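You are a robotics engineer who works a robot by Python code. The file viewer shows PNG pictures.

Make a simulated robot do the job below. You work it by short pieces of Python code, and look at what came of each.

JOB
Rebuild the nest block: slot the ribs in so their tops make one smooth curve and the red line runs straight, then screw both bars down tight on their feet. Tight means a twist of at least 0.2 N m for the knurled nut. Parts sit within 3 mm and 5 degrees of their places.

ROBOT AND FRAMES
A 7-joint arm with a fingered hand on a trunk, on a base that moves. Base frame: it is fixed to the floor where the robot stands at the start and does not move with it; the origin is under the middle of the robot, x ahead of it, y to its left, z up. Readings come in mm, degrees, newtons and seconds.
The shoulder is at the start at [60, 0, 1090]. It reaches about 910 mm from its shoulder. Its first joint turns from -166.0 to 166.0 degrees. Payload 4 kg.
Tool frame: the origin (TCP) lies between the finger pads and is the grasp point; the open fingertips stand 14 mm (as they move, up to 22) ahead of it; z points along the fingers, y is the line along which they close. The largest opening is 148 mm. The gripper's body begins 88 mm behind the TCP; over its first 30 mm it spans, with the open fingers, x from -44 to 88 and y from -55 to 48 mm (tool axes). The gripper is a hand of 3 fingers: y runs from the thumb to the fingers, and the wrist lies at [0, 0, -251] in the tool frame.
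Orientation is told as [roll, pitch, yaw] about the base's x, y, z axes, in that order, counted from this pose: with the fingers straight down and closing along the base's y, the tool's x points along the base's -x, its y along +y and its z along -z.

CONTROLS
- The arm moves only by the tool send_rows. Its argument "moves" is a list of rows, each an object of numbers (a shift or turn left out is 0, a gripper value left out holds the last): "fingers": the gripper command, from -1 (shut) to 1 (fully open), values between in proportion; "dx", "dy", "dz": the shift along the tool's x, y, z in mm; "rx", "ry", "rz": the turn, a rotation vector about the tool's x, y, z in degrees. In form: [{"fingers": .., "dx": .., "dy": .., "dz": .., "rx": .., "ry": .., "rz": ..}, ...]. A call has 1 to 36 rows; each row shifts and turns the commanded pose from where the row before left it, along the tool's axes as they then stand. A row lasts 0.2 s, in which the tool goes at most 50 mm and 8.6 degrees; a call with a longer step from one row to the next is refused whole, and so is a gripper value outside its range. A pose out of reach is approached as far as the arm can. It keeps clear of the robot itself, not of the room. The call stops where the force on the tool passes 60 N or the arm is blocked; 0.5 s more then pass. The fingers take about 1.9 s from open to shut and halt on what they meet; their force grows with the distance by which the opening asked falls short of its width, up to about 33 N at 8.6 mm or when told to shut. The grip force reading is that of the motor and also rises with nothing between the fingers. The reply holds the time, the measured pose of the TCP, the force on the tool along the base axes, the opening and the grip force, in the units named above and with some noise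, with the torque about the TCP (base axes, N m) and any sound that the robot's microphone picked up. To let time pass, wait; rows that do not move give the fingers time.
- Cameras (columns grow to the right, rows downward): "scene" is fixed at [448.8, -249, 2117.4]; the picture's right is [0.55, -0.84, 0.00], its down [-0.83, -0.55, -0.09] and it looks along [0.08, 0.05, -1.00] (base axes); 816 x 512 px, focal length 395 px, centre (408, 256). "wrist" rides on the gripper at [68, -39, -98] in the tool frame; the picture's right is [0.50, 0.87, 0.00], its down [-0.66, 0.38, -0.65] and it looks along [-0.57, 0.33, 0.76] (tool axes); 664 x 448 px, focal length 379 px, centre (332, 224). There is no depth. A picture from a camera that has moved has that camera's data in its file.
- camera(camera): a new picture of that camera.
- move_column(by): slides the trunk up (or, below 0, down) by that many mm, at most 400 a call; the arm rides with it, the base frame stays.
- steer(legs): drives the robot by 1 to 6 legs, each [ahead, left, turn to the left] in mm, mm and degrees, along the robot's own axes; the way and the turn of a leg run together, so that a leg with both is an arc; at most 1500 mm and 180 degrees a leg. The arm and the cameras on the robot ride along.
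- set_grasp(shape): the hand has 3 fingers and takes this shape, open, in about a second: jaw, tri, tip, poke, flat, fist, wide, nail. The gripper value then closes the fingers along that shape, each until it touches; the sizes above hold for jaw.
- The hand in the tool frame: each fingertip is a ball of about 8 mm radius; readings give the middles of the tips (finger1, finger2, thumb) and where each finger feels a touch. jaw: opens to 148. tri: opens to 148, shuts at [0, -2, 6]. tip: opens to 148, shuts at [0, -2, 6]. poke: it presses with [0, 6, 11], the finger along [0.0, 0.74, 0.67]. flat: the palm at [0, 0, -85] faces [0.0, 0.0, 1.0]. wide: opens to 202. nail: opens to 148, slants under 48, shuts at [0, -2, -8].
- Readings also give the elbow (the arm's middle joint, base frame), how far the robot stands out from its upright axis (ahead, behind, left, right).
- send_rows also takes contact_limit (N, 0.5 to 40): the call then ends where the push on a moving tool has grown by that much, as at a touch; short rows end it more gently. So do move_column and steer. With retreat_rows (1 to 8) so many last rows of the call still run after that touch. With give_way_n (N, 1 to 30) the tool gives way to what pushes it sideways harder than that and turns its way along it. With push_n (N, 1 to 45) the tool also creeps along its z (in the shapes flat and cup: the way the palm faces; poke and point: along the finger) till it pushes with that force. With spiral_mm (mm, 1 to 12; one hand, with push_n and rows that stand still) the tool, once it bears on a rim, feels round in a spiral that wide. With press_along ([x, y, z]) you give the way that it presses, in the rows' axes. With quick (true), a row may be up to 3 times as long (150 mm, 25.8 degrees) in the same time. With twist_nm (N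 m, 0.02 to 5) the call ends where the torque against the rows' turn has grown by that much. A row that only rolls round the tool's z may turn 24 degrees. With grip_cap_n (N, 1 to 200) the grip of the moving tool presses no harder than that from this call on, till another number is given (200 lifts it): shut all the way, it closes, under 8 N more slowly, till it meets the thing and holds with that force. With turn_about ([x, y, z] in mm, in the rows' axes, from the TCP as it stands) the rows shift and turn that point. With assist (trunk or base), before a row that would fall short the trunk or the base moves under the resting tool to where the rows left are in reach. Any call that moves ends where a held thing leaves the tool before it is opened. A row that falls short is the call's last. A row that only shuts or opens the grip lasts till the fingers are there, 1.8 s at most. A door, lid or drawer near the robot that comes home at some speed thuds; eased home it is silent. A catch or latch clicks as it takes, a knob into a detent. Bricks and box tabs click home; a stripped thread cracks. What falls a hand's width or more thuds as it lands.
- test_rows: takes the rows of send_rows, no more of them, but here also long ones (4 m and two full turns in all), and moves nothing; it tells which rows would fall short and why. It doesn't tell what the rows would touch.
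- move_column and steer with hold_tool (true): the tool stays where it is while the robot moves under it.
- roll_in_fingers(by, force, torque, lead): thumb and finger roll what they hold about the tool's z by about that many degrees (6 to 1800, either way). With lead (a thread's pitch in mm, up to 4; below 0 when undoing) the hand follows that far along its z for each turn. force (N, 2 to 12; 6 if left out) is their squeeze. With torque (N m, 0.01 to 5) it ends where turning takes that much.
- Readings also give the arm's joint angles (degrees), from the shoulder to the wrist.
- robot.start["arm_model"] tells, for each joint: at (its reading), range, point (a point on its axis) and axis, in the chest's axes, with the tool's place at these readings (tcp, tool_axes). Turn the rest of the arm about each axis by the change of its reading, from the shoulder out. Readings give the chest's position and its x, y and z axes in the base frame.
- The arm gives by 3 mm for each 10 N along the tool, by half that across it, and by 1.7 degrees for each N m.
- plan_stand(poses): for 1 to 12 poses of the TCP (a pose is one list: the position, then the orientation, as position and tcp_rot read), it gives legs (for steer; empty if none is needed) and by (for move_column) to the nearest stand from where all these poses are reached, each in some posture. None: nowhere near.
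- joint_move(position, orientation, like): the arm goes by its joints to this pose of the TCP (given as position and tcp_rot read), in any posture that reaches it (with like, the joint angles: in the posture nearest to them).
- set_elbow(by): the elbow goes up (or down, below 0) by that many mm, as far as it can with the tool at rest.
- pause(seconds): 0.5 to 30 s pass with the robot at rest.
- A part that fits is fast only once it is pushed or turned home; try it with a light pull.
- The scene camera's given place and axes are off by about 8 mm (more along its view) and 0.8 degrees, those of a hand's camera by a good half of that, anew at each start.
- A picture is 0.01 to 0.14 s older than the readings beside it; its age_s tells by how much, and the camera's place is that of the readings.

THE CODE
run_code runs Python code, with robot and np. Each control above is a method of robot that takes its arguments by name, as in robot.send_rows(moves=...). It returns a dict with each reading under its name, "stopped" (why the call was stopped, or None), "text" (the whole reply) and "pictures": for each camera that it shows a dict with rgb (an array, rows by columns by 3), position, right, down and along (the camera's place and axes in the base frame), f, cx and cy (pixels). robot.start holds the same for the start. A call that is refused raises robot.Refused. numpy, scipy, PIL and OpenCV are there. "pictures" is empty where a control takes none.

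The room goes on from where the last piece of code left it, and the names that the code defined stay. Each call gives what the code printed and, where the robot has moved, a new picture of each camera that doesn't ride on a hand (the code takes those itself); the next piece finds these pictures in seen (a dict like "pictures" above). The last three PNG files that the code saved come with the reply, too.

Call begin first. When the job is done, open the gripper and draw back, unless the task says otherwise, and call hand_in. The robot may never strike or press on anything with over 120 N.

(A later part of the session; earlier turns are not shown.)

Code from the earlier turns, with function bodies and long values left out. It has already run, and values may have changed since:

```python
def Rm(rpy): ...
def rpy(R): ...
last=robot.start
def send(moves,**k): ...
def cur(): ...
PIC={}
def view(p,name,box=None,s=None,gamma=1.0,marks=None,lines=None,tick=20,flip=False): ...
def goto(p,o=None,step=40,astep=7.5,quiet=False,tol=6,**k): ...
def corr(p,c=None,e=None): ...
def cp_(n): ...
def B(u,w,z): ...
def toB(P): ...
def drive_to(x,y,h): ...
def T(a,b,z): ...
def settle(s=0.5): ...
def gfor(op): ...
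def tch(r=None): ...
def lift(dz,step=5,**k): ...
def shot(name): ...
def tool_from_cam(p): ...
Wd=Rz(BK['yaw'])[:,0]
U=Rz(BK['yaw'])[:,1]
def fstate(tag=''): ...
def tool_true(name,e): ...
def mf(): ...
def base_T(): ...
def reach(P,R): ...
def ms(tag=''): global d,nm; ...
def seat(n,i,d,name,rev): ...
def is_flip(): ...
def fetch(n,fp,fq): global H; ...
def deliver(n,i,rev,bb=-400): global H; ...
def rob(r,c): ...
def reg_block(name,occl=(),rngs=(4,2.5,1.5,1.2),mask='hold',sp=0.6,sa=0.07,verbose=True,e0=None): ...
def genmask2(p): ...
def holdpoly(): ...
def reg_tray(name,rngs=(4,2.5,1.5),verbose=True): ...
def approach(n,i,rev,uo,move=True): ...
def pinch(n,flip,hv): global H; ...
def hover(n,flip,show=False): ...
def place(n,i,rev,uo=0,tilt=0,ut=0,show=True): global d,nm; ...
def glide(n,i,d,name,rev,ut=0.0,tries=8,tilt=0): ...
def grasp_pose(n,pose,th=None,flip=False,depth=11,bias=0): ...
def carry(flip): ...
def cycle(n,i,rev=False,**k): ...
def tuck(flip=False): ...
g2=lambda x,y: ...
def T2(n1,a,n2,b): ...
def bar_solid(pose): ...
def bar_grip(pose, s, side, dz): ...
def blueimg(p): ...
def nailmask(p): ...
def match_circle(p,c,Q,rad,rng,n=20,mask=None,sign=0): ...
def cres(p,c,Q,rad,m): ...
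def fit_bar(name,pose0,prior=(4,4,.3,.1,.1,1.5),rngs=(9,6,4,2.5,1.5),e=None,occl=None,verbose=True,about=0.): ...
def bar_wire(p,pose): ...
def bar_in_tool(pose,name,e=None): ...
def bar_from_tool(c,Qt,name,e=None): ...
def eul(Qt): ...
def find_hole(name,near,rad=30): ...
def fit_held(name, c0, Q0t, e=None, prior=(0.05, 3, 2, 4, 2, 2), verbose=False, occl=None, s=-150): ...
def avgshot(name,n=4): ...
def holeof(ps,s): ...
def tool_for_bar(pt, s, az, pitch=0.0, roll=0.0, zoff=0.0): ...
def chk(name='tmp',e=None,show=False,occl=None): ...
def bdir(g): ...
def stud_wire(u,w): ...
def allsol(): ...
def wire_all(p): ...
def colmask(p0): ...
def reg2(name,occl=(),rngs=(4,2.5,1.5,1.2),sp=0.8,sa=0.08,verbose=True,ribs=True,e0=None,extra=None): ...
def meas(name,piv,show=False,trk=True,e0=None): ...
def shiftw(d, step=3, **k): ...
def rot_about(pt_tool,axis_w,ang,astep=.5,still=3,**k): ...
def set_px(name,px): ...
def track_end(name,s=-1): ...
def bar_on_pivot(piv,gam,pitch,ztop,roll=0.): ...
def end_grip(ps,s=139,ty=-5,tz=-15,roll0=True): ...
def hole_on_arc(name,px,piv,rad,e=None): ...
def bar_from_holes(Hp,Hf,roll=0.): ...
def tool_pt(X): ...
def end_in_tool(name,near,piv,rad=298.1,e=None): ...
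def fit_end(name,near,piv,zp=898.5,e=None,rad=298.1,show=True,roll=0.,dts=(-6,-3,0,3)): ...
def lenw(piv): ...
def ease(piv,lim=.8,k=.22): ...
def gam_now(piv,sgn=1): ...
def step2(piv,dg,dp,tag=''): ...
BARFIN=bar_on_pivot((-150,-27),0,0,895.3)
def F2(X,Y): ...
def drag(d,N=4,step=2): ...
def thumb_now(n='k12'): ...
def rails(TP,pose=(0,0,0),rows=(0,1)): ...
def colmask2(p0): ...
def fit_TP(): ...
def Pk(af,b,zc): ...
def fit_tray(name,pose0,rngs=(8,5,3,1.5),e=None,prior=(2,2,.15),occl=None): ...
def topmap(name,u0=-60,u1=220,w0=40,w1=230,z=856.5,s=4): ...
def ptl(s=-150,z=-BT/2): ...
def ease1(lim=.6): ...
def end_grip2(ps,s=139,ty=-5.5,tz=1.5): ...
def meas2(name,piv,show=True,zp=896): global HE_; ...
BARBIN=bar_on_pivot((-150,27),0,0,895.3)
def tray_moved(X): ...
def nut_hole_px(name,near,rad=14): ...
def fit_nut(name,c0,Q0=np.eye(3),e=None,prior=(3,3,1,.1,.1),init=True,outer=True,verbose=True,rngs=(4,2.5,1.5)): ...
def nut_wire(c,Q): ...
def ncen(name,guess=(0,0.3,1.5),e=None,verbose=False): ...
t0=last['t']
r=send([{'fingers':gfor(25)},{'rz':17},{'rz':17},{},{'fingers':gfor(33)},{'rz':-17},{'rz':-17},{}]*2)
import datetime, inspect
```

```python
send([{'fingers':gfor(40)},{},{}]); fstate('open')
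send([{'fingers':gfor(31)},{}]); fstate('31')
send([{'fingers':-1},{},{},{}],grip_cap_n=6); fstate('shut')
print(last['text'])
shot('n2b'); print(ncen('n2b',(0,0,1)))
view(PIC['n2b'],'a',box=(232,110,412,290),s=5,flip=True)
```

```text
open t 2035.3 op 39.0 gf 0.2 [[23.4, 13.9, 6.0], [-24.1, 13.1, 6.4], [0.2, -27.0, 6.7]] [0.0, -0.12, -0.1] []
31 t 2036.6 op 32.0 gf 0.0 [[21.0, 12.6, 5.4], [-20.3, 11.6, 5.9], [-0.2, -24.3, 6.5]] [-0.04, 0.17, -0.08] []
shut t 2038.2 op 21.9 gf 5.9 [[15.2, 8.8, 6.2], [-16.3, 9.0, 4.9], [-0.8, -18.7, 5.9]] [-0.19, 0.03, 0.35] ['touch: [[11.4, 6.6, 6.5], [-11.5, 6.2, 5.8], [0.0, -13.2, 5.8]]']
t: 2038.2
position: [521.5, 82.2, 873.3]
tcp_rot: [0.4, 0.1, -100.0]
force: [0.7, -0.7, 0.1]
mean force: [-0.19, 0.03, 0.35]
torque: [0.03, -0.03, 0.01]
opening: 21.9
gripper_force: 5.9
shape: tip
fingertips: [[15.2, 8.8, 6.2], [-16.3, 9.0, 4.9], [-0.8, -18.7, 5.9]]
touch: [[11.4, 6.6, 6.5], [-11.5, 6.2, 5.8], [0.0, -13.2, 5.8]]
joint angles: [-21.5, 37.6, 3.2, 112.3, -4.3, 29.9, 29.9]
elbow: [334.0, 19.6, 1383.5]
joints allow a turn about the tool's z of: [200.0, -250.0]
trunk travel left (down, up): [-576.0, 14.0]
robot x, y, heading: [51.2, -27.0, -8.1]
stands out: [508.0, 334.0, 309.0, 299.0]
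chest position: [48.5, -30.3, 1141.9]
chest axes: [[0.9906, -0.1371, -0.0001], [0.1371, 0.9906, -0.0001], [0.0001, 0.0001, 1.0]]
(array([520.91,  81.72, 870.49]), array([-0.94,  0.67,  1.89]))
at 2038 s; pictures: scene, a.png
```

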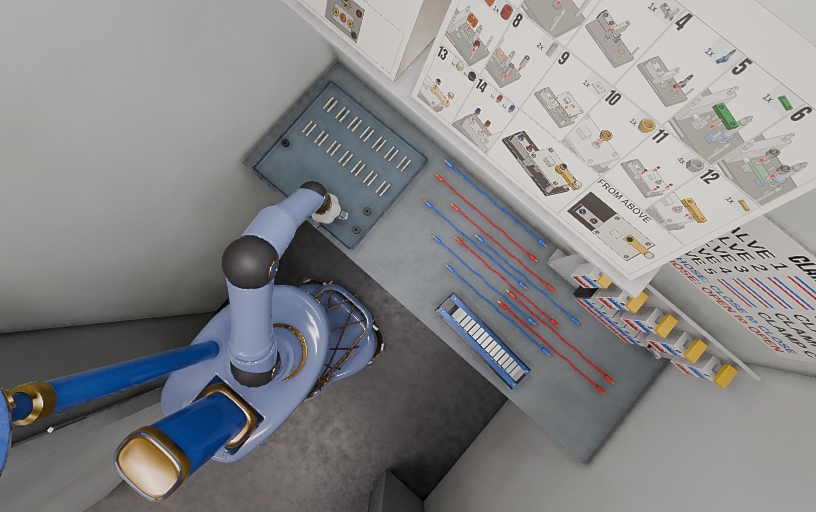

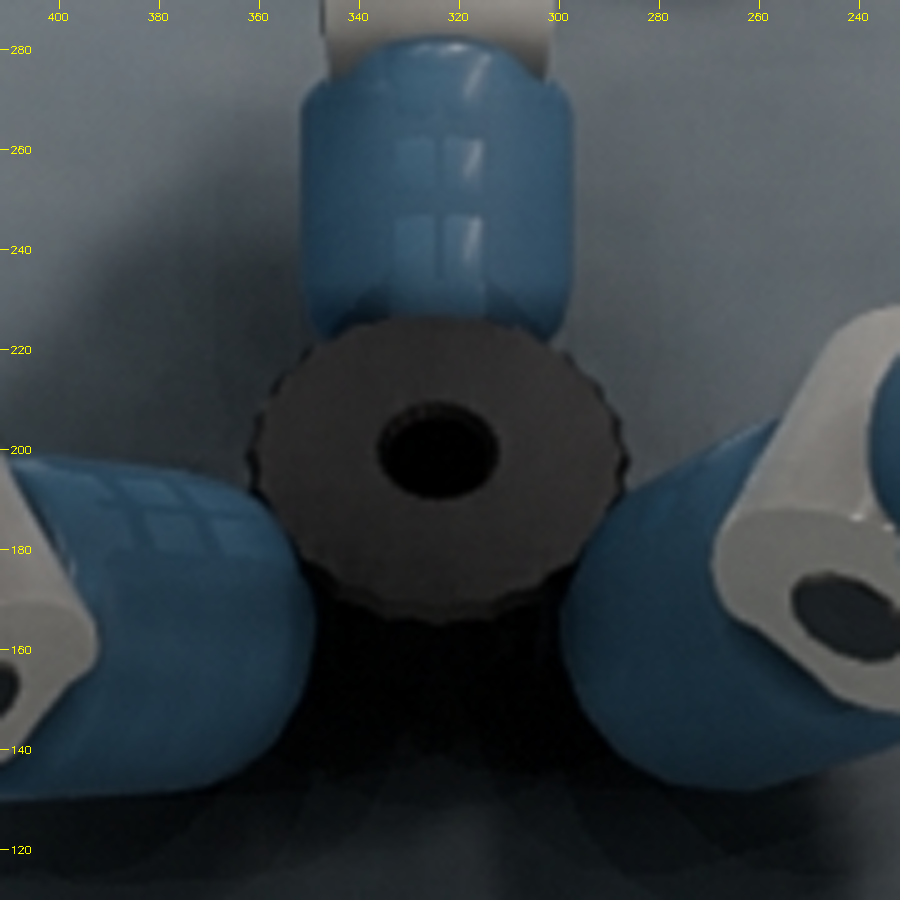

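```python
lift(20,5); fstate('up20')
lift(120,20); fstate('up')
shot('n2c')
p=PIC['n2c']
c0=tool_from_cam(p)
print(c0)
print(ncen('n2c',(0,0,1.5),verbose=True))
view(PIC['n2c'],'a',box=(232,110,412,290),s=5,flip=True,gamma=0.6)
print(cur())
```

```text
up20 t 2039.3 op 21.9 gf 6.3 [[15.2, 8.8, 6.2], [-16.3, 9.0, 4.9], [-0.8, -18.7, 5.9]] None ['touch: [[11.0, 5.5, 5.2], [-10.9, 5.5, 5.2], [0.4, -12.9, 6.1]]']
up t 2041.0 op 22.6 gf 6.2 [[15.2, 8.8, 6.2], [-16.3, 9.0, 4.9], [0.3, -17.7, 6.7]] None ['touch: [[10.9, 5.5, 5.5], [-11.2, 6.9, 4.8], [-0.2, -12.7, 6.0]]']
(array([ 521.68,   83.53, 1012.17]), array([[ 0.17,  0.98,  0.01],
       [ 0.98, -0.17, -0.  ],
       [ 0.  ,  0.01, -1.  ]]))
nut 24 34 med 0.15 [ 2.13  0.09 -0.47  0.01 -0.01] sd [0.13 0.35 0.49 0.1  0.1 ]
(array([ 522.47,   82.1 , 1010.21]), array([-1.28,  1.01,  1.97]))
(array([ 522.9,   83.1, 1012.1]), array([[ 0.17,  0.98,  0.01],
       [ 0.98, -0.17,  0.  ],
       [ 0.  ,  0.01, -1.  ]]))
at 2041 s; pictures: scene, a.png
```

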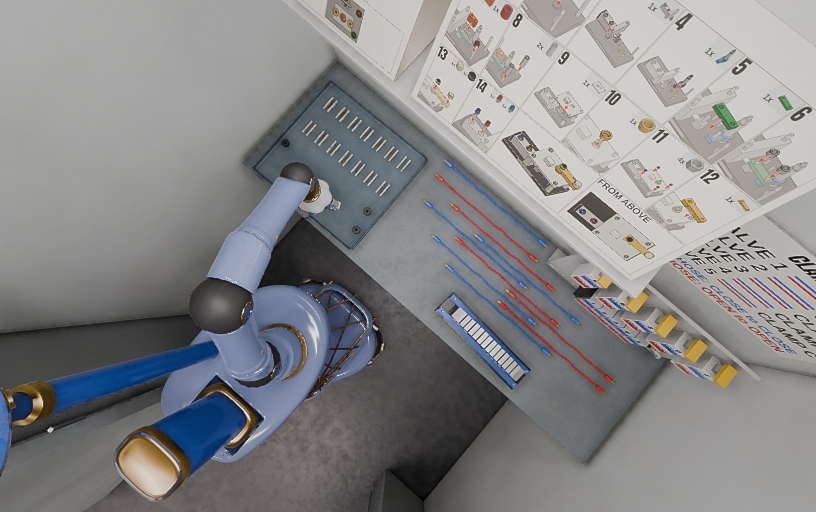

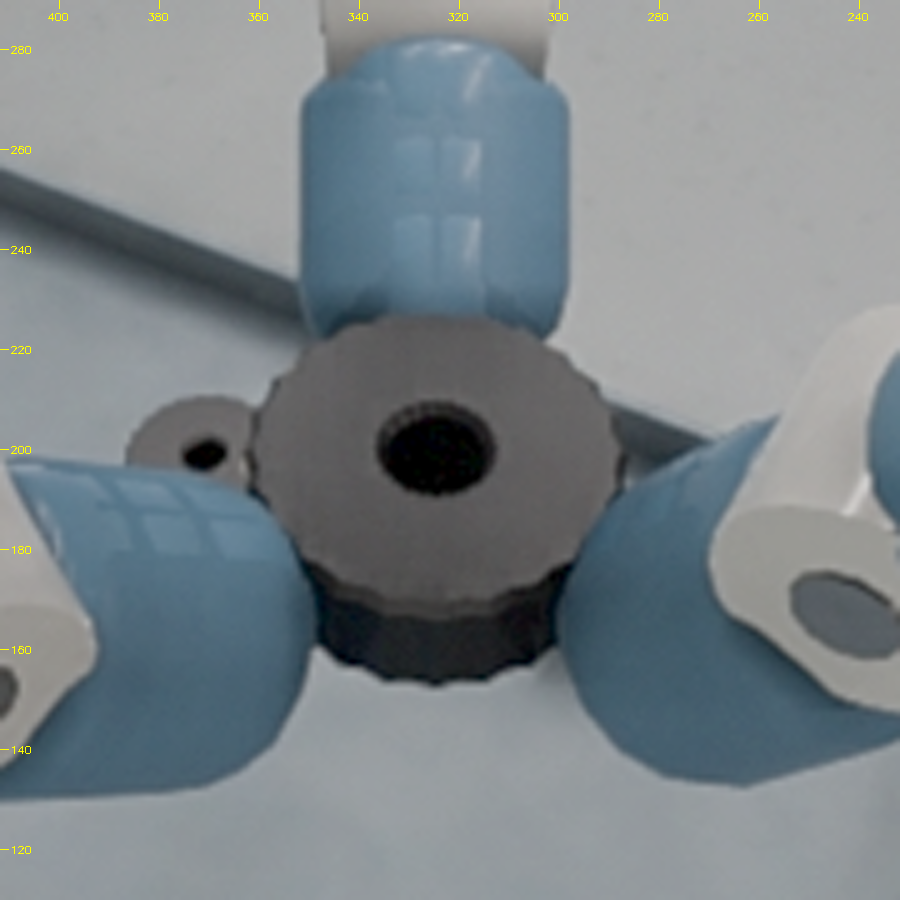

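```python
print(B(150,-27,910),B(150,27,910),B(-150,-27,910),B(-150,27,910))
P,R=cur()
goto(P+np.array([-20,0,35]),R)
drive_to(*T(40,-250,0)[:2],-7.8)
print(base_T(),cur()[0],toB(cur()[0])); fstate()
```

```text
[ 453.87 -370.78  910.  ] [ 506.48 -382.95  910.  ] [ 386.24 -663.06  910.  ] [ 438.85 -675.23  910.  ]
t 2041.9 pos [501.5, 83.3, 1046.9] rot [0.5, 0.1, -100.0] F [0.2, -0.8, 0.0] T [0.0, -0.02, 0.0] open 22.6 gf 5.3 stop None
base [6.8, -249.6, -7.3] None  tcp [453.6, -131.7, 1047.5]
[  40.61 -246.37    0.  ] [ 453.6 -131.7 1047.5] [ 382.86  -81.16 1047.5 ]
 t 2043.8 op 22.6 gf 6.1 [[15.2, 8.8, 6.2], [-16.3, 9.0, 4.9], [0.3, -17.7, 6.7]] None ['touch: [[10.9, 5.9, 6.3], [-11.3, 5.6, 4.6], [-0.7, -12.9, 5.3]]']
at 2044 s; pictures: scene
```

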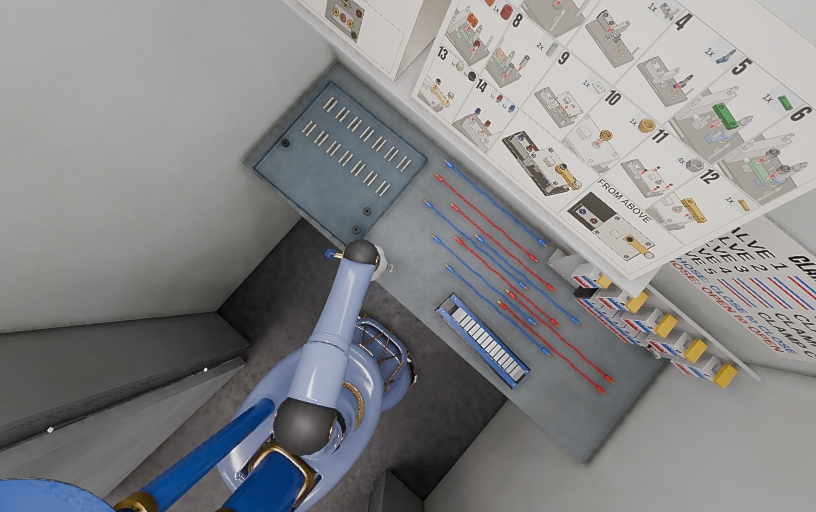

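```python
STUD={'LF':(150,-27,-37),'LB':(150,27,-110),'RF':(-150,-27,-49.5),'RB':(-150,27,23.5)}
Rv=lambda psi: Rm([0,0,psi])
print(reach(B(150,27,912),Rv(-110)))
goto(B(150,27,1045),Rv(-110))
goto(B(150,27,975),Rv(-110),step=20); settle(0.6)
shot('lb0')
OCC=bar_solid(BARFIN)+bar_solid(BARBIN)
e,m=reg2('lb0',occl=OCC,rngs=(7,4,2.5,1.5,1.2))
print(e, toB(tool_true('lb0',e)[0]))
pc=corr(PIC['lb0'],None,e)
view(pc,'a',box=(0,0,664,448),s=2,flip=True,lines=wire_all(pc)+stud_wire(150,27)+stud_wire(150,-27))
```

```text
461.38561240757747
t 2045.7 pos [508.8, -381.6, 1042.6] rot [0.0, 0.3, -110.0] F [0.3, 0.4, -0.3] T [0.02, 0.03, 0.01] open 23.0 gf 4.0 stop None
t 2047.0 pos [507.5, -386.4, 976.5] rot [-0.2, -0.4, -109.9] F [-0.1, -0.3, -0.3] T [-0.02, 0.01, 0.01] open 23.0 gf 3.8 stop None
reg 89 486 med 0.19 [ 0.02 -1.16  0.21 -0.06 -0.01 -0.02] sd [0.31 0.2  0.25 0.06 0.07 0.07]
[ 0.02 -1.16  0.21 -0.06 -0.01 -0.02] [148.44  26.47 977.34]
at 2048 s; pictures: scene, a.png
```

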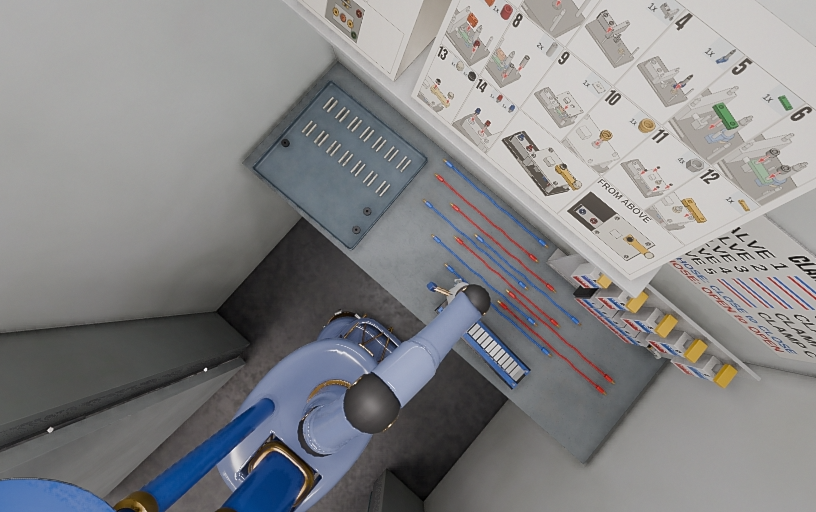

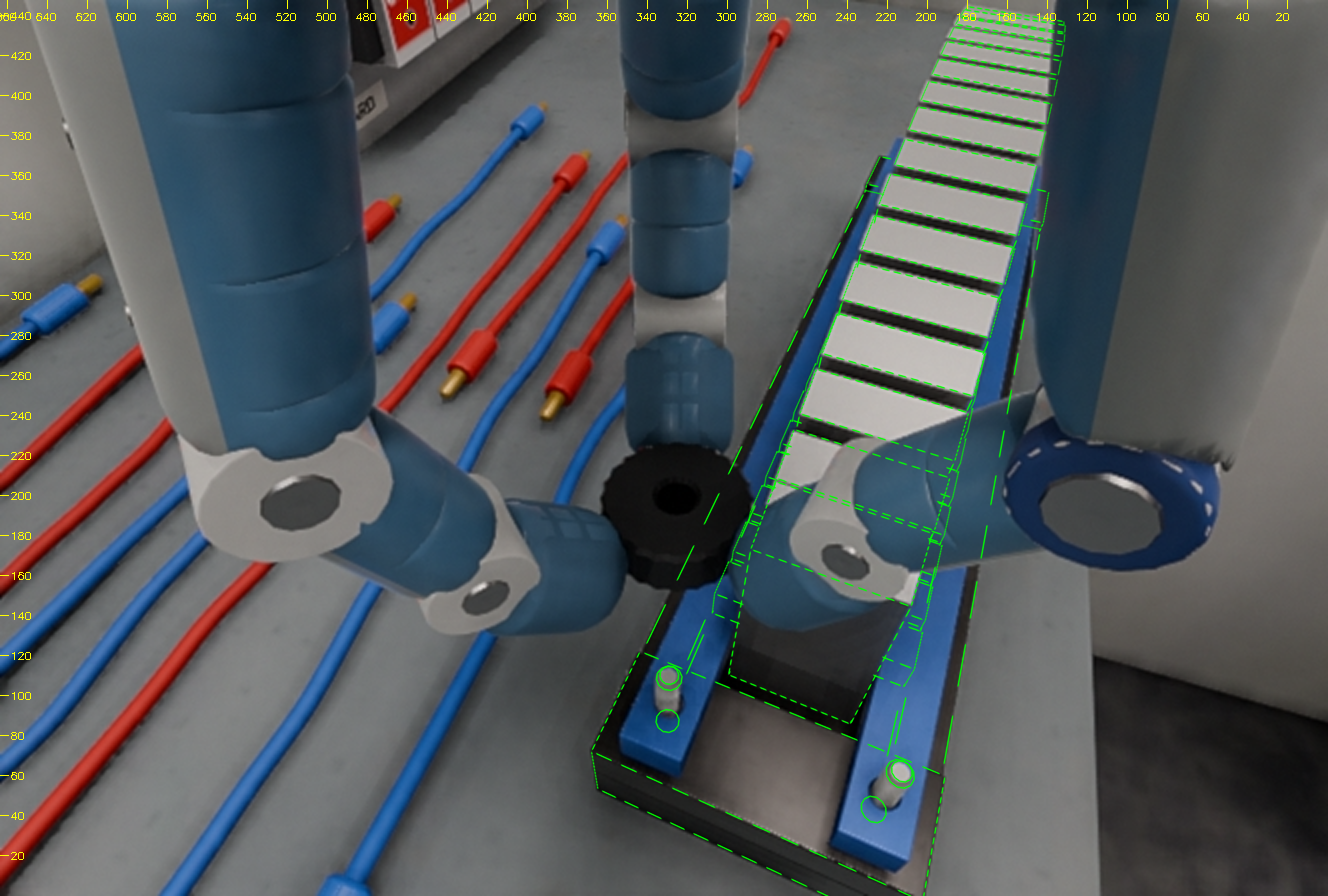

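```python
def nstate(name,key,show=True,guess=(0,0.3,1.5),s=5,gamma=0.6):
    u,w,psi=STUD[key]
    shot(name)
    e,m=reg2(name,occl=OCC,rngs=(5,3,2,1.5,1.2),verbose=False)
    Pt,Rt=tool_true(name,e)
    cw,ct=ncen(name,guess,e)
    print(name,'e',e,'TCP',toB(Pt),'rpy',rpy(Rt),'nut',toB(cw),'tool',ct)
    pc=corr(PIC[name],None,e)
    if show: view(pc,'a',box=(222,90,422,290),s=s,flip=True,gamma=gamma,lines=stud_wire(u,w))
    return e,Pt,Rt,cw,ct
P,R=cur()
goto(P+(B(150,27,936)-B(148.44,26.47,977.34)),Rv(-110),step=10); settle(0.6)
r=nstate('lb1','LB'); fstate()
```

```text
t 2048.9 pos [506.0, -383.9, 935.4] rot [-0.1, 0.0, -109.9] F [-0.4, 1.1, -0.1] T [-0.01, 0.0, 0.0] open 23.2 gf 4.5 stop None
lb1 e [ 0.84  0.28  0.89 -0.04 -0.03 -0.05] TCP [150.4   26.72 936.  ] rpy [   0.08   -0.05 -109.9 ] nut [151.37  27.34 935.56] tool [1.04 0.5  0.45]
 t 2049.5 op 22.9 gf 4.4 [[15.2, 8.8, 6.2], [-15.5, 9.3, 5.3], [-0.3, -18.3, 5.4]] [0.03, -0.14, 0.26] ['touch: [[11.3, 5.7, 6.1], [-10.9, 6.5, 4.3], [0.2, -11.9, 4.0]]']
at 2049 s; pictures: scene, a.png
```

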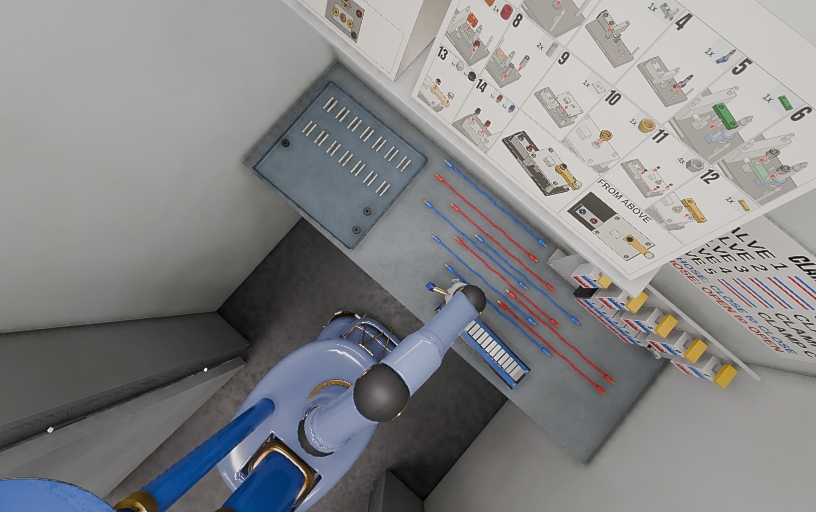

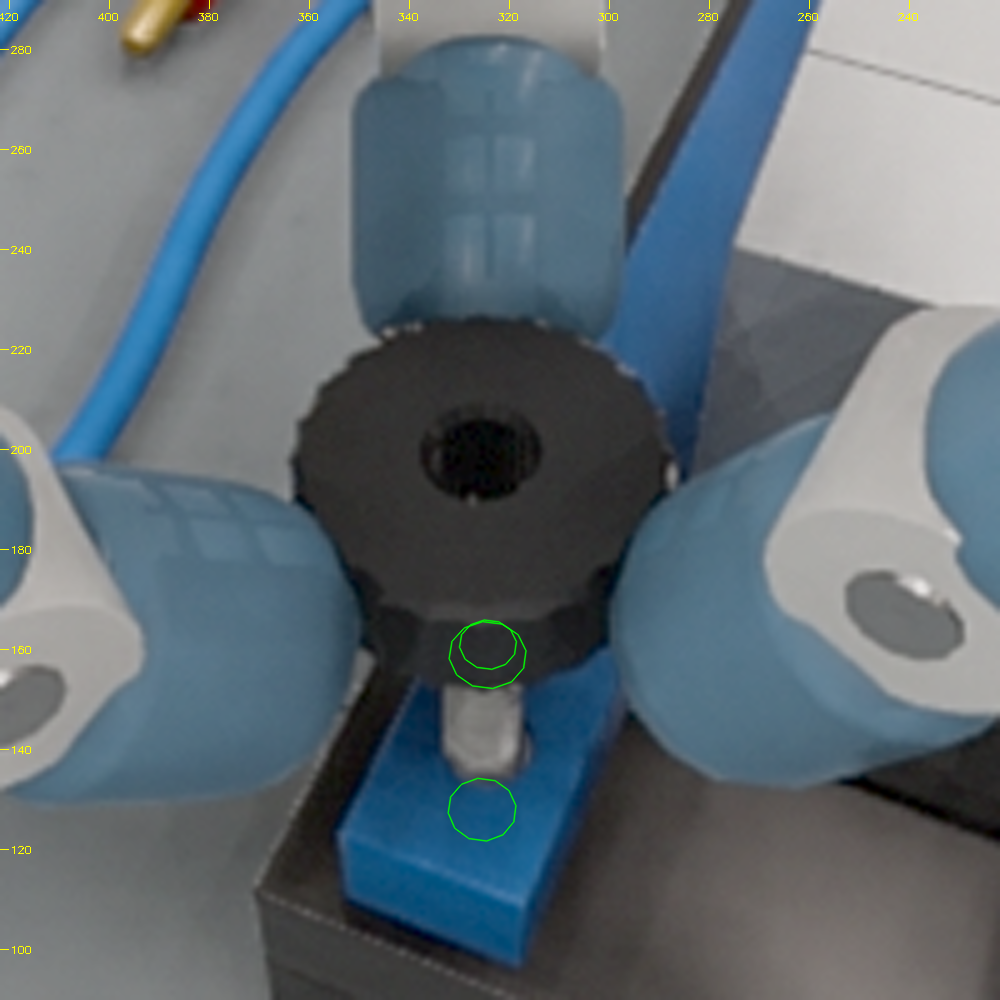

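```python
shiftw(-0.6*U-0.4*Wd+np.array([0,0,-5]),step=2)
fstate('931'); print(cur()[0])
for i in range(9):
    send([{'dz':1},{},{},{}],contact_limit=3)
    f=last.get('mean_force',None)
    print(i,last['position'],mf(),last['stopped'],last['opening'])
    if last['stopped'] or mf()[2]>1.5: break
r=nstate('lb2','LB'); fstate()
```

```text
931 t 2050.7 op 22.9 gf 4.4 [[15.2, 8.8, 6.2], [-15.5, 9.3, 5.3], [-0.3, -18.3, 5.4]] [-0.28, 0.0, 0.5] ['touch: [[10.8, 5.2, 5.5], [-11.6, 6.7, 5.7], [-0.9, -11.2, 4.8]]']
[ 505.7 -383.4  930.3]
0 [506.3, -383.6, 929.4] [ 0.37  0.32 -0.36] None 22.3
1 [504.3, -383.9, 929.1] [0.22 0.34 0.29] None 22.3
2 [505.9, -383.9, 927.2] [ 0.17  0.03 -0.16] None 22.3
3 [505.3, -382.0, 927.0] [-0.11 -0.2  -0.02] None 22.3
4 [507.0, -383.5, 925.6] [-0.19 -0.38 -0.17] None 22.3
5 [505.5, -382.5, 923.9] [ 0.37 -1.21  0.13] None 21.9
6 [505.8, -383.4, 923.5] [-0.33 -0.91 -0.05] None 21.3
7 [506.8, -384.0, 921.3] [-0.52 -0.5  -0.3 ] None 21.3
8 [506.7, -382.3, 920.5] [-0.2   0.11 -0.16] None 21.4
lb2 e [ 0.9  -0.19  0.51 -0.04 -0.02 -0.01] TCP [150.78  26.76 921.56] rpy [   0.01   -0.12 -109.82] nut [151.34  27.93 920.35] tool [0.69 1.1  1.21]
 t 2060.2 op 21.4 gf 3.9 [[15.2, 8.8, 6.2], [-15.6, 9.2, 5.8], [-0.1, -18.2, 6.1]] [-0.2, 0.11, -0.16] ['touch: [[11.0, 5.7, 6.2], [-11.3, 6.0, 6.0], [0.4, -11.7, 6.5]]']
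at 2060 s; pictures: scene, a.png
```

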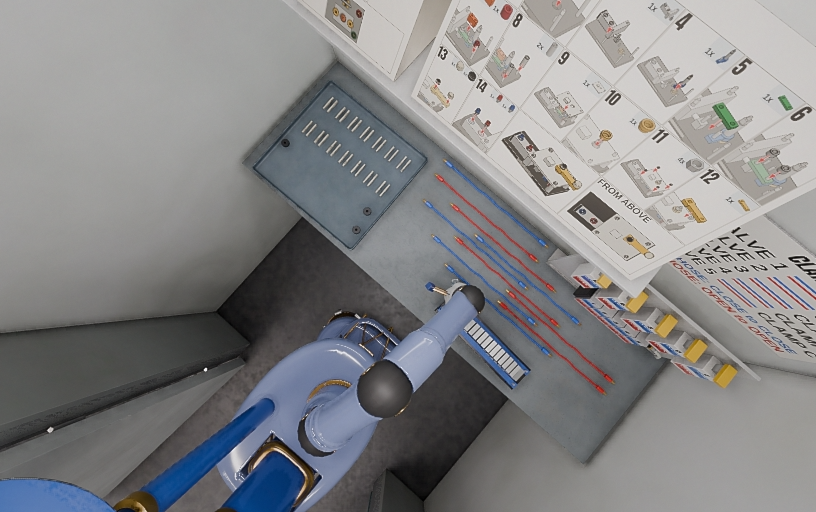

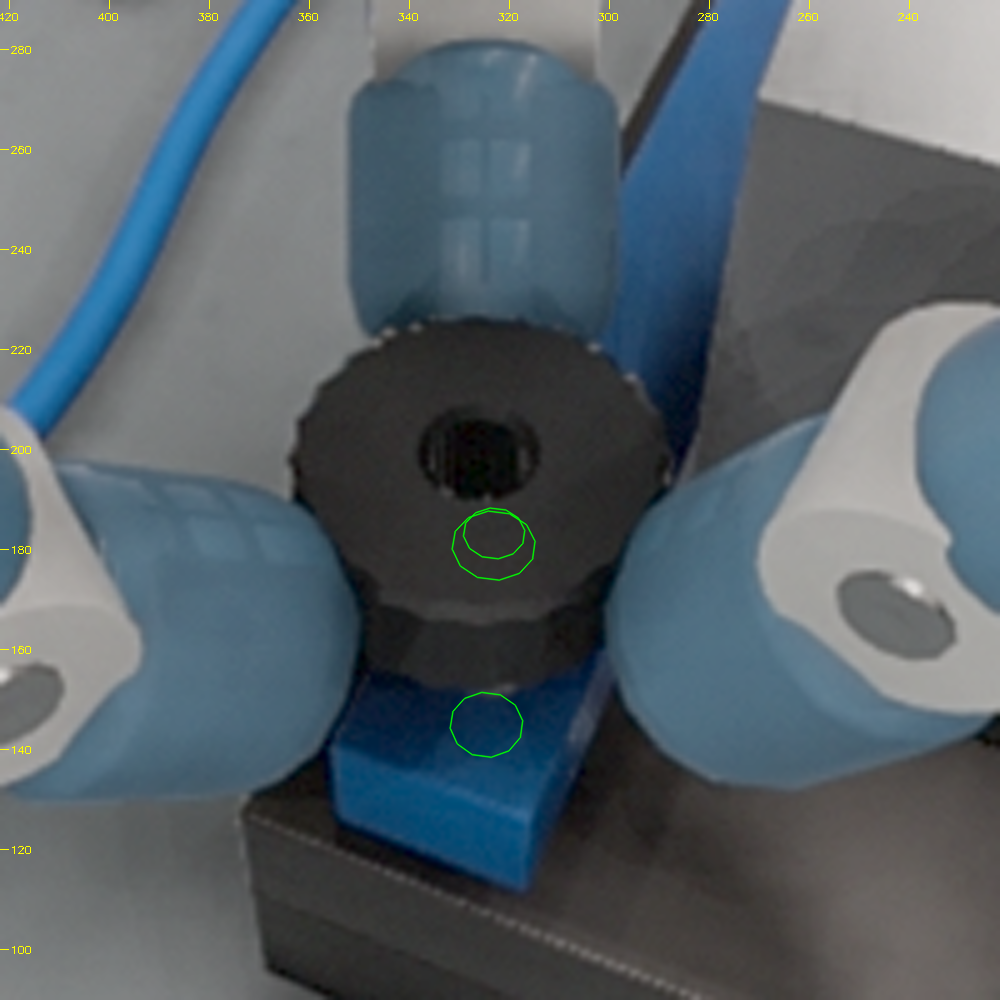

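```python
for i in range(7):
    send([{'dz':1},{},{},{}],contact_limit=3)
    print(i,last['position'],mf(),last['stopped'],last['opening'])
    if last['stopped'] or mf()[2]>1.5: break
r=nstate('lb3','LB'); fstate()
```

```text
0 [506.7, -382.3, 920.5] [ 0.23  0.06 -0.05] None 21.4
1 [506.8, -383.8, 918.8] [-0.48  0.03  0.27] None 21.5
2 [506.8, -383.2, 916.7] [-1.13 -0.11 -0.13] None 21.5
3 [506.8, -383.6, 916.3] [-1.17  0.84 -0.07] None 21.5
4 [505.1, -383.8, 915.9] [-1.76  0.74  0.56] None 21.5
5 [505.4, -383.3, 915.8] [-2.2  -0.15  0.55] None 22.5
6 [504.8, -384.2, 916.4] [-1.5   0.06  2.45] None 22.5
lb3 e [ 0.7   0.22  1.39 -0.07 -0.01  0.01] TCP [150.41  26.56 916.4 ] rpy [   0.09   -0.04 -109.84] nut [151.18  26.98 917.26] tool [ 0.81  0.32 -0.86]
 t 2067.5 op 22.5 gf 6.0 [[15.3, 8.6, 6.1], [-15.6, 9.2, 5.8], [0.5, -18.9, 5.3]] [-1.5, 0.06, 2.45] ['touch: [[11.0, 5.7, 6.0], [-11.1, 6.3, 6.0], [-0.3, -12.8, 4.9]]']
at 2068 s; pictures: scene, a.png
```

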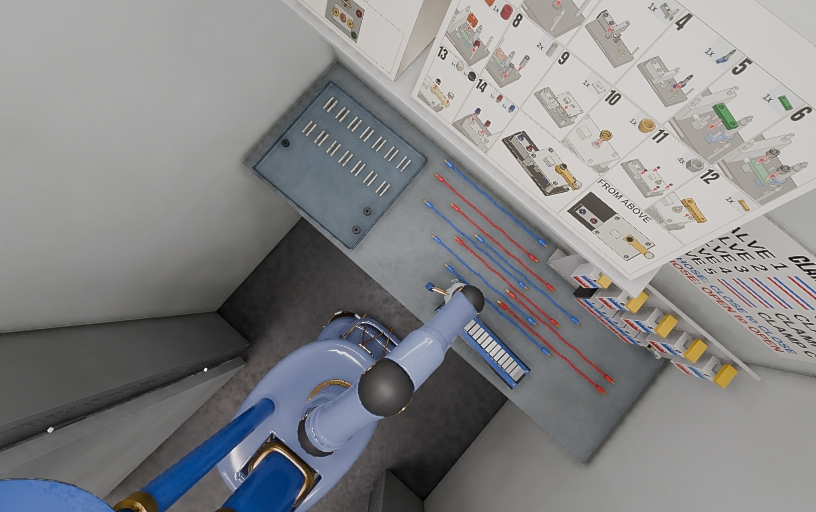

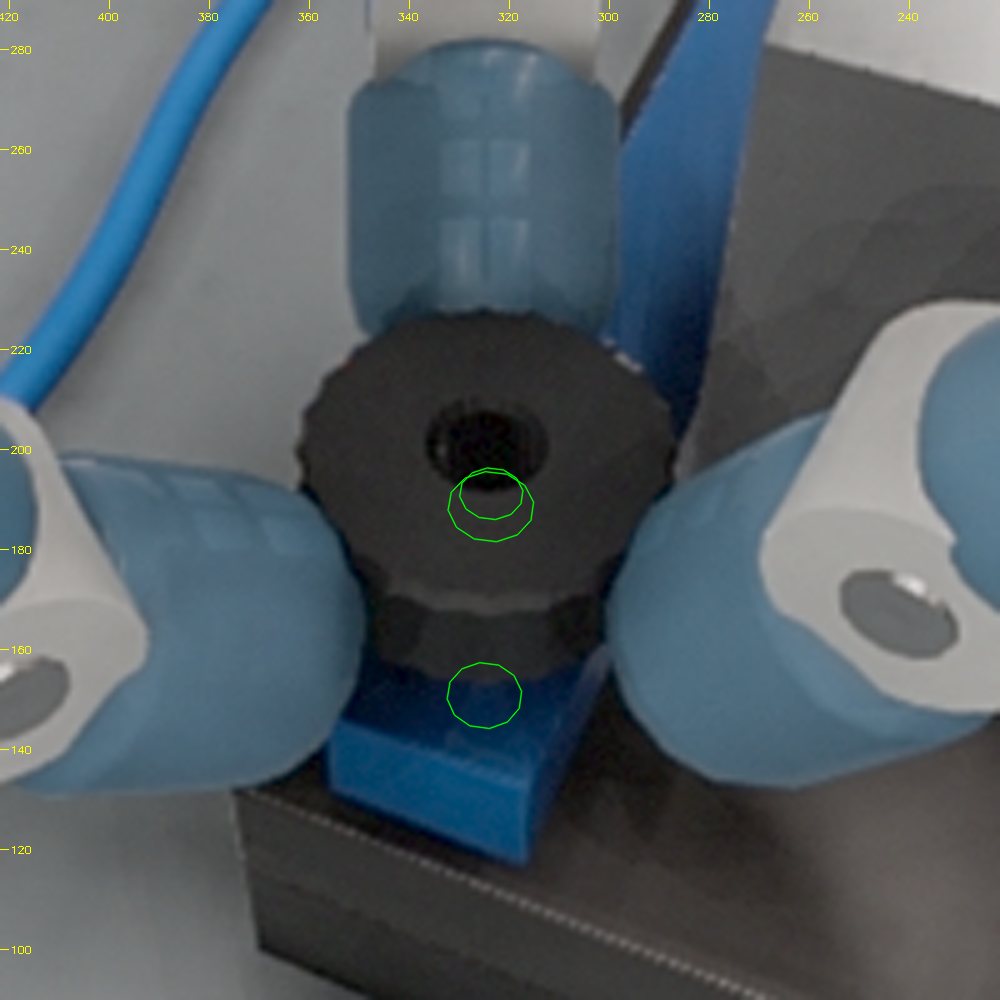

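```python
r=send([{'rz':4.25}]*4+[{},{},{}],push_n=3,twist_nm=0.15)
print(last['text'])
r=nstate('lb4','LB',guess=(0,0.3,0)); fstate()
view(PIC['lb4'],'b',box=(0,0,664,448),s=2,flip=True)
```

```text
t: 2069.2
position: [504.8, -384.2, 916.1]
tcp_rot: [0.1, 0.1, -127.2]
force: [-1.3, -0.1, 2.7]
mean force: [-0.8, -0.57, 2.83]
torque: [-0.01, -0.03, 0.01]
opening: 22.3
gripper_force: 6.2
shape: tip
fingertips: [[15.3, 8.6, 6.1], [-15.6, 9.2, 5.8], [0.5, -18.9, 5.3]]
touch: [[10.9, 6.3, 6.0], [-10.6, 6.4, 6.2], [0.4, -12.1, 5.2]]
joint angles: [1.9, 36.0, -8.8, 104.9, 8.1, 39.6, 14.7]
elbow: [285.5, -300.1, 1392.1]
joints allow a turn about the tool's z of: [200.0, -240.0]
trunk travel left (down, up): [-576.0, 14.0]
robot x, y, heading: [6.9, -249.3, -7.3]
stands out: [571.0, 329.0, 309.0, 323.0]
chest position: [4.4, -248.7, 1140.3]
chest axes: [[0.9921, -0.1253, 0.0002], [0.1253, 0.9921, 0.0], [-0.0002, 0.0, 1.0]]
lb4 e [ 1.13  0.08  1.12 -0.07 -0.01 -0.01] TCP [150.22  26.38 915.8 ] rpy [   0.18   -0.05 -127.31] nut [150.53  27.1  916.26] tool [ 0.58  0.52 -0.46]
 t 2069.2 op 22.3 gf 6.2 [[15.3, 8.6, 6.1], [-15.6, 9.2, 5.8], [0.5, -18.9, 5.3]] [-0.8, -0.57, 2.83] ['touch: [[10.9, 6.3, 6.0], [-10.6, 6.4, 6.2], [0.4, -12.1, 5.2]]']
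at 2069 s; pictures: scene, a.png, b.png
```

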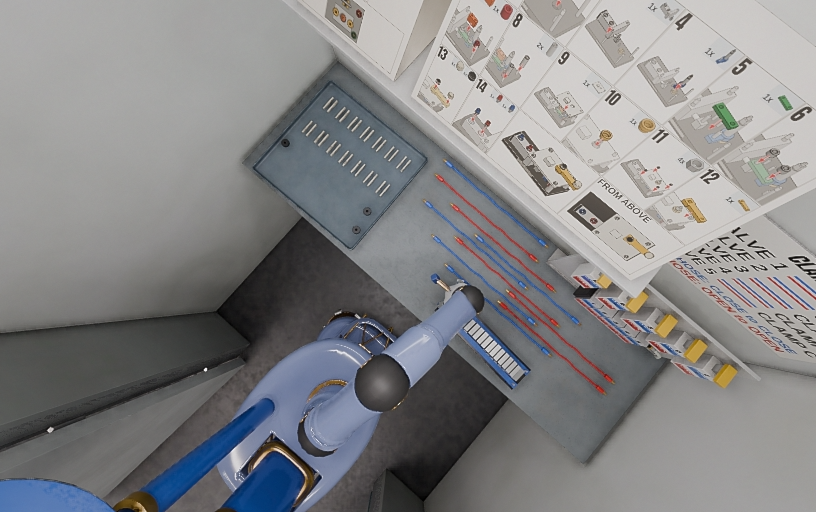

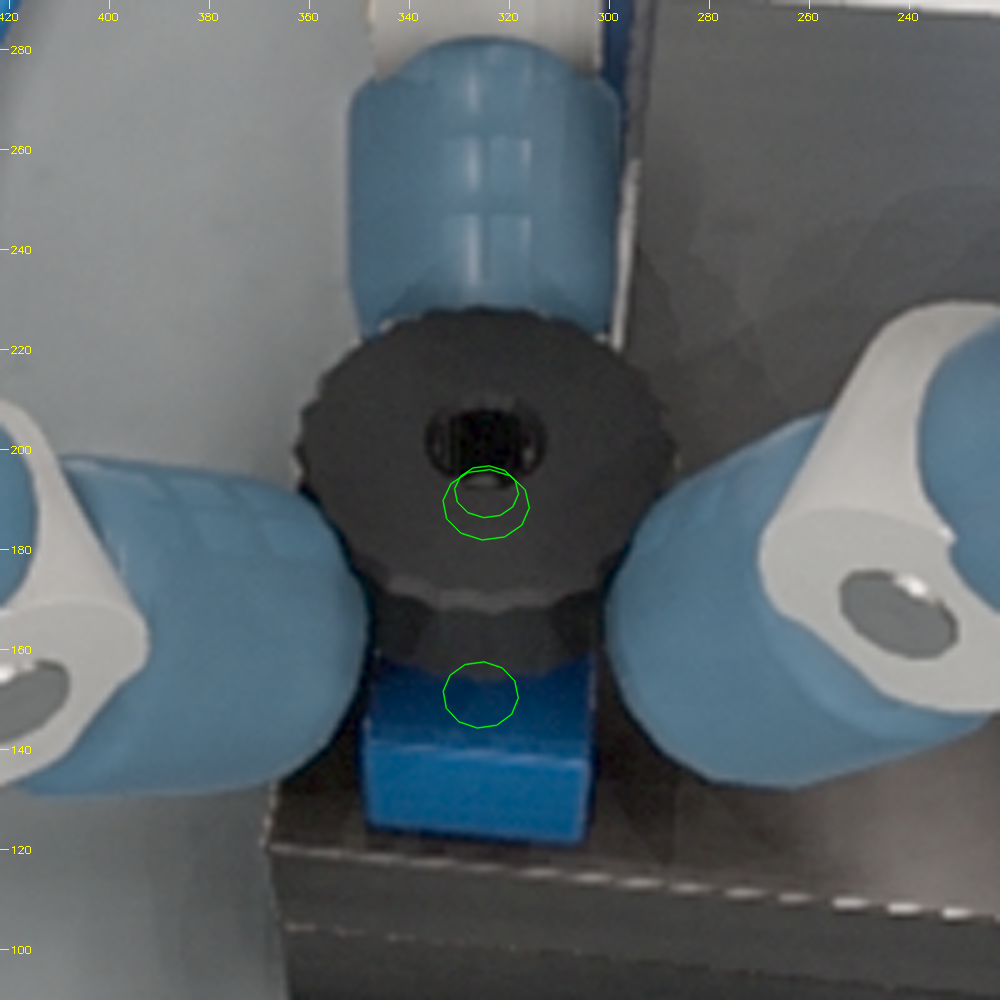

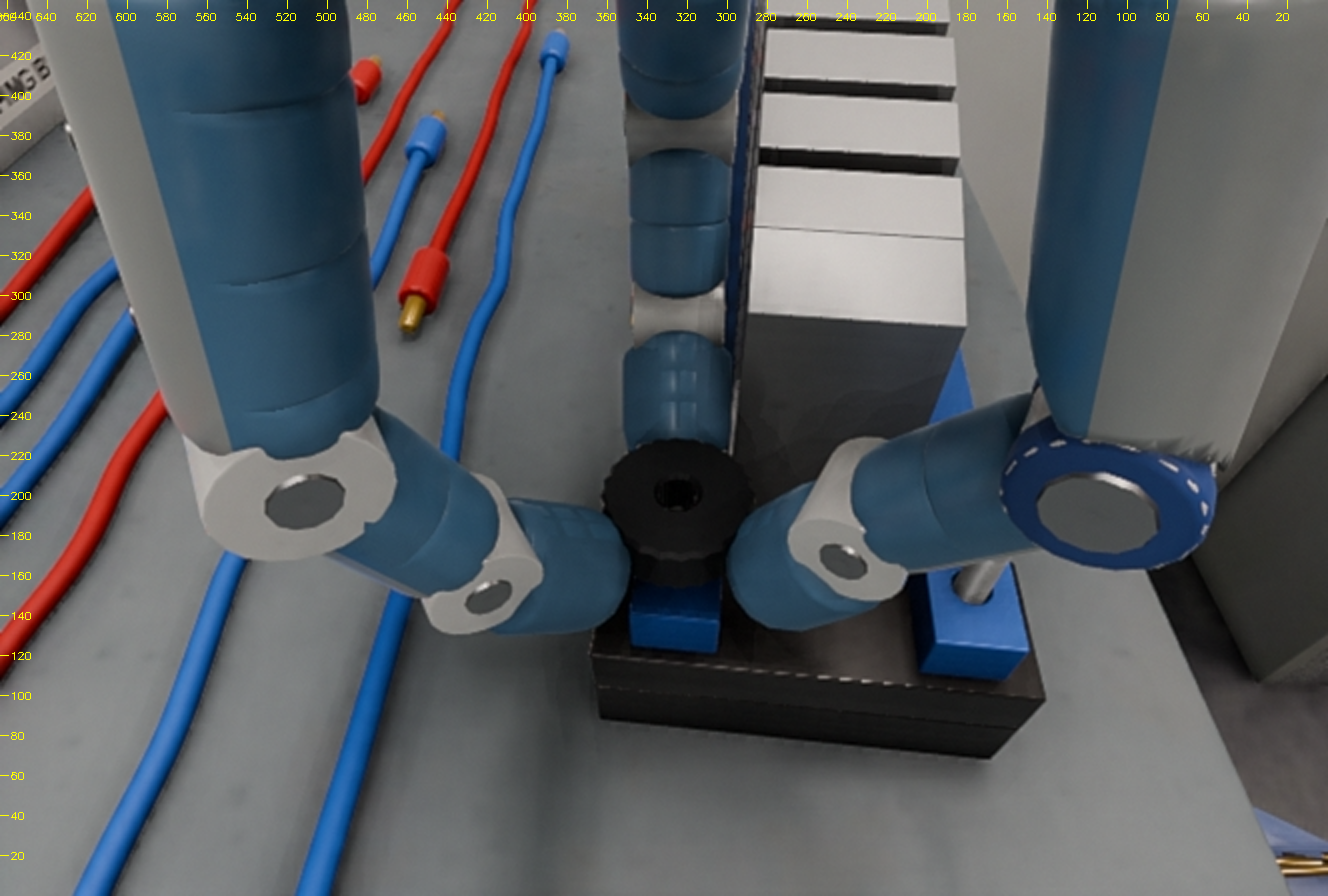

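```python
send([{'rz':-2,'fingers':gfor(35)},{},{},{}],grip_cap_n=200); fstate('open')
send([{'dz':-1.0},{},{}]); fstate()
r=send([{'rz':-4}]*7+[{},{},{}],contact_limit=3)
print(last['stopped'],last['tcp_rot']); 
r=nstate('lb5','LB',guess=(0,0.3,0.5)); fstate()
view(PIC['lb5'],'b',box=(0,0,664,448),s=2,flip=True)
```

```text
open t 2070.4 op 33.9 gf 0.0 [[22.0, 11.7, 5.7], [-22.2, 12.6, 5.9], [-0.2, -24.4, 6.1]] [-0.36, 0.13, 1.08] []
 t 2071.1 op 34.1 gf 0.0 [[21.7, 13.2, 5.7], [-22.2, 12.6, 5.9], [-0.2, -24.4, 6.1]] [-0.37, -0.27, -0.04] []
None [0.2, -0.1, -97.0]
lb5 e [ 0.39 -0.32  0.38 -0.05 -0.06 -0.06] TCP [150.53  27.77 915.09] rpy [  0.14  -0.18 -97.11] nut [150.8   26.94 916.42] tool [ 0.35 -0.79 -1.33]
 t 2073.3 op 34.1 gf 0.0 [[21.7, 13.2, 5.7], [-22.2, 12.6, 5.9], [-0.2, -24.4, 6.1]] [-0.09, 0.01, 0.24] []
at 2073 s; pictures: scene, a.png, b.png
```

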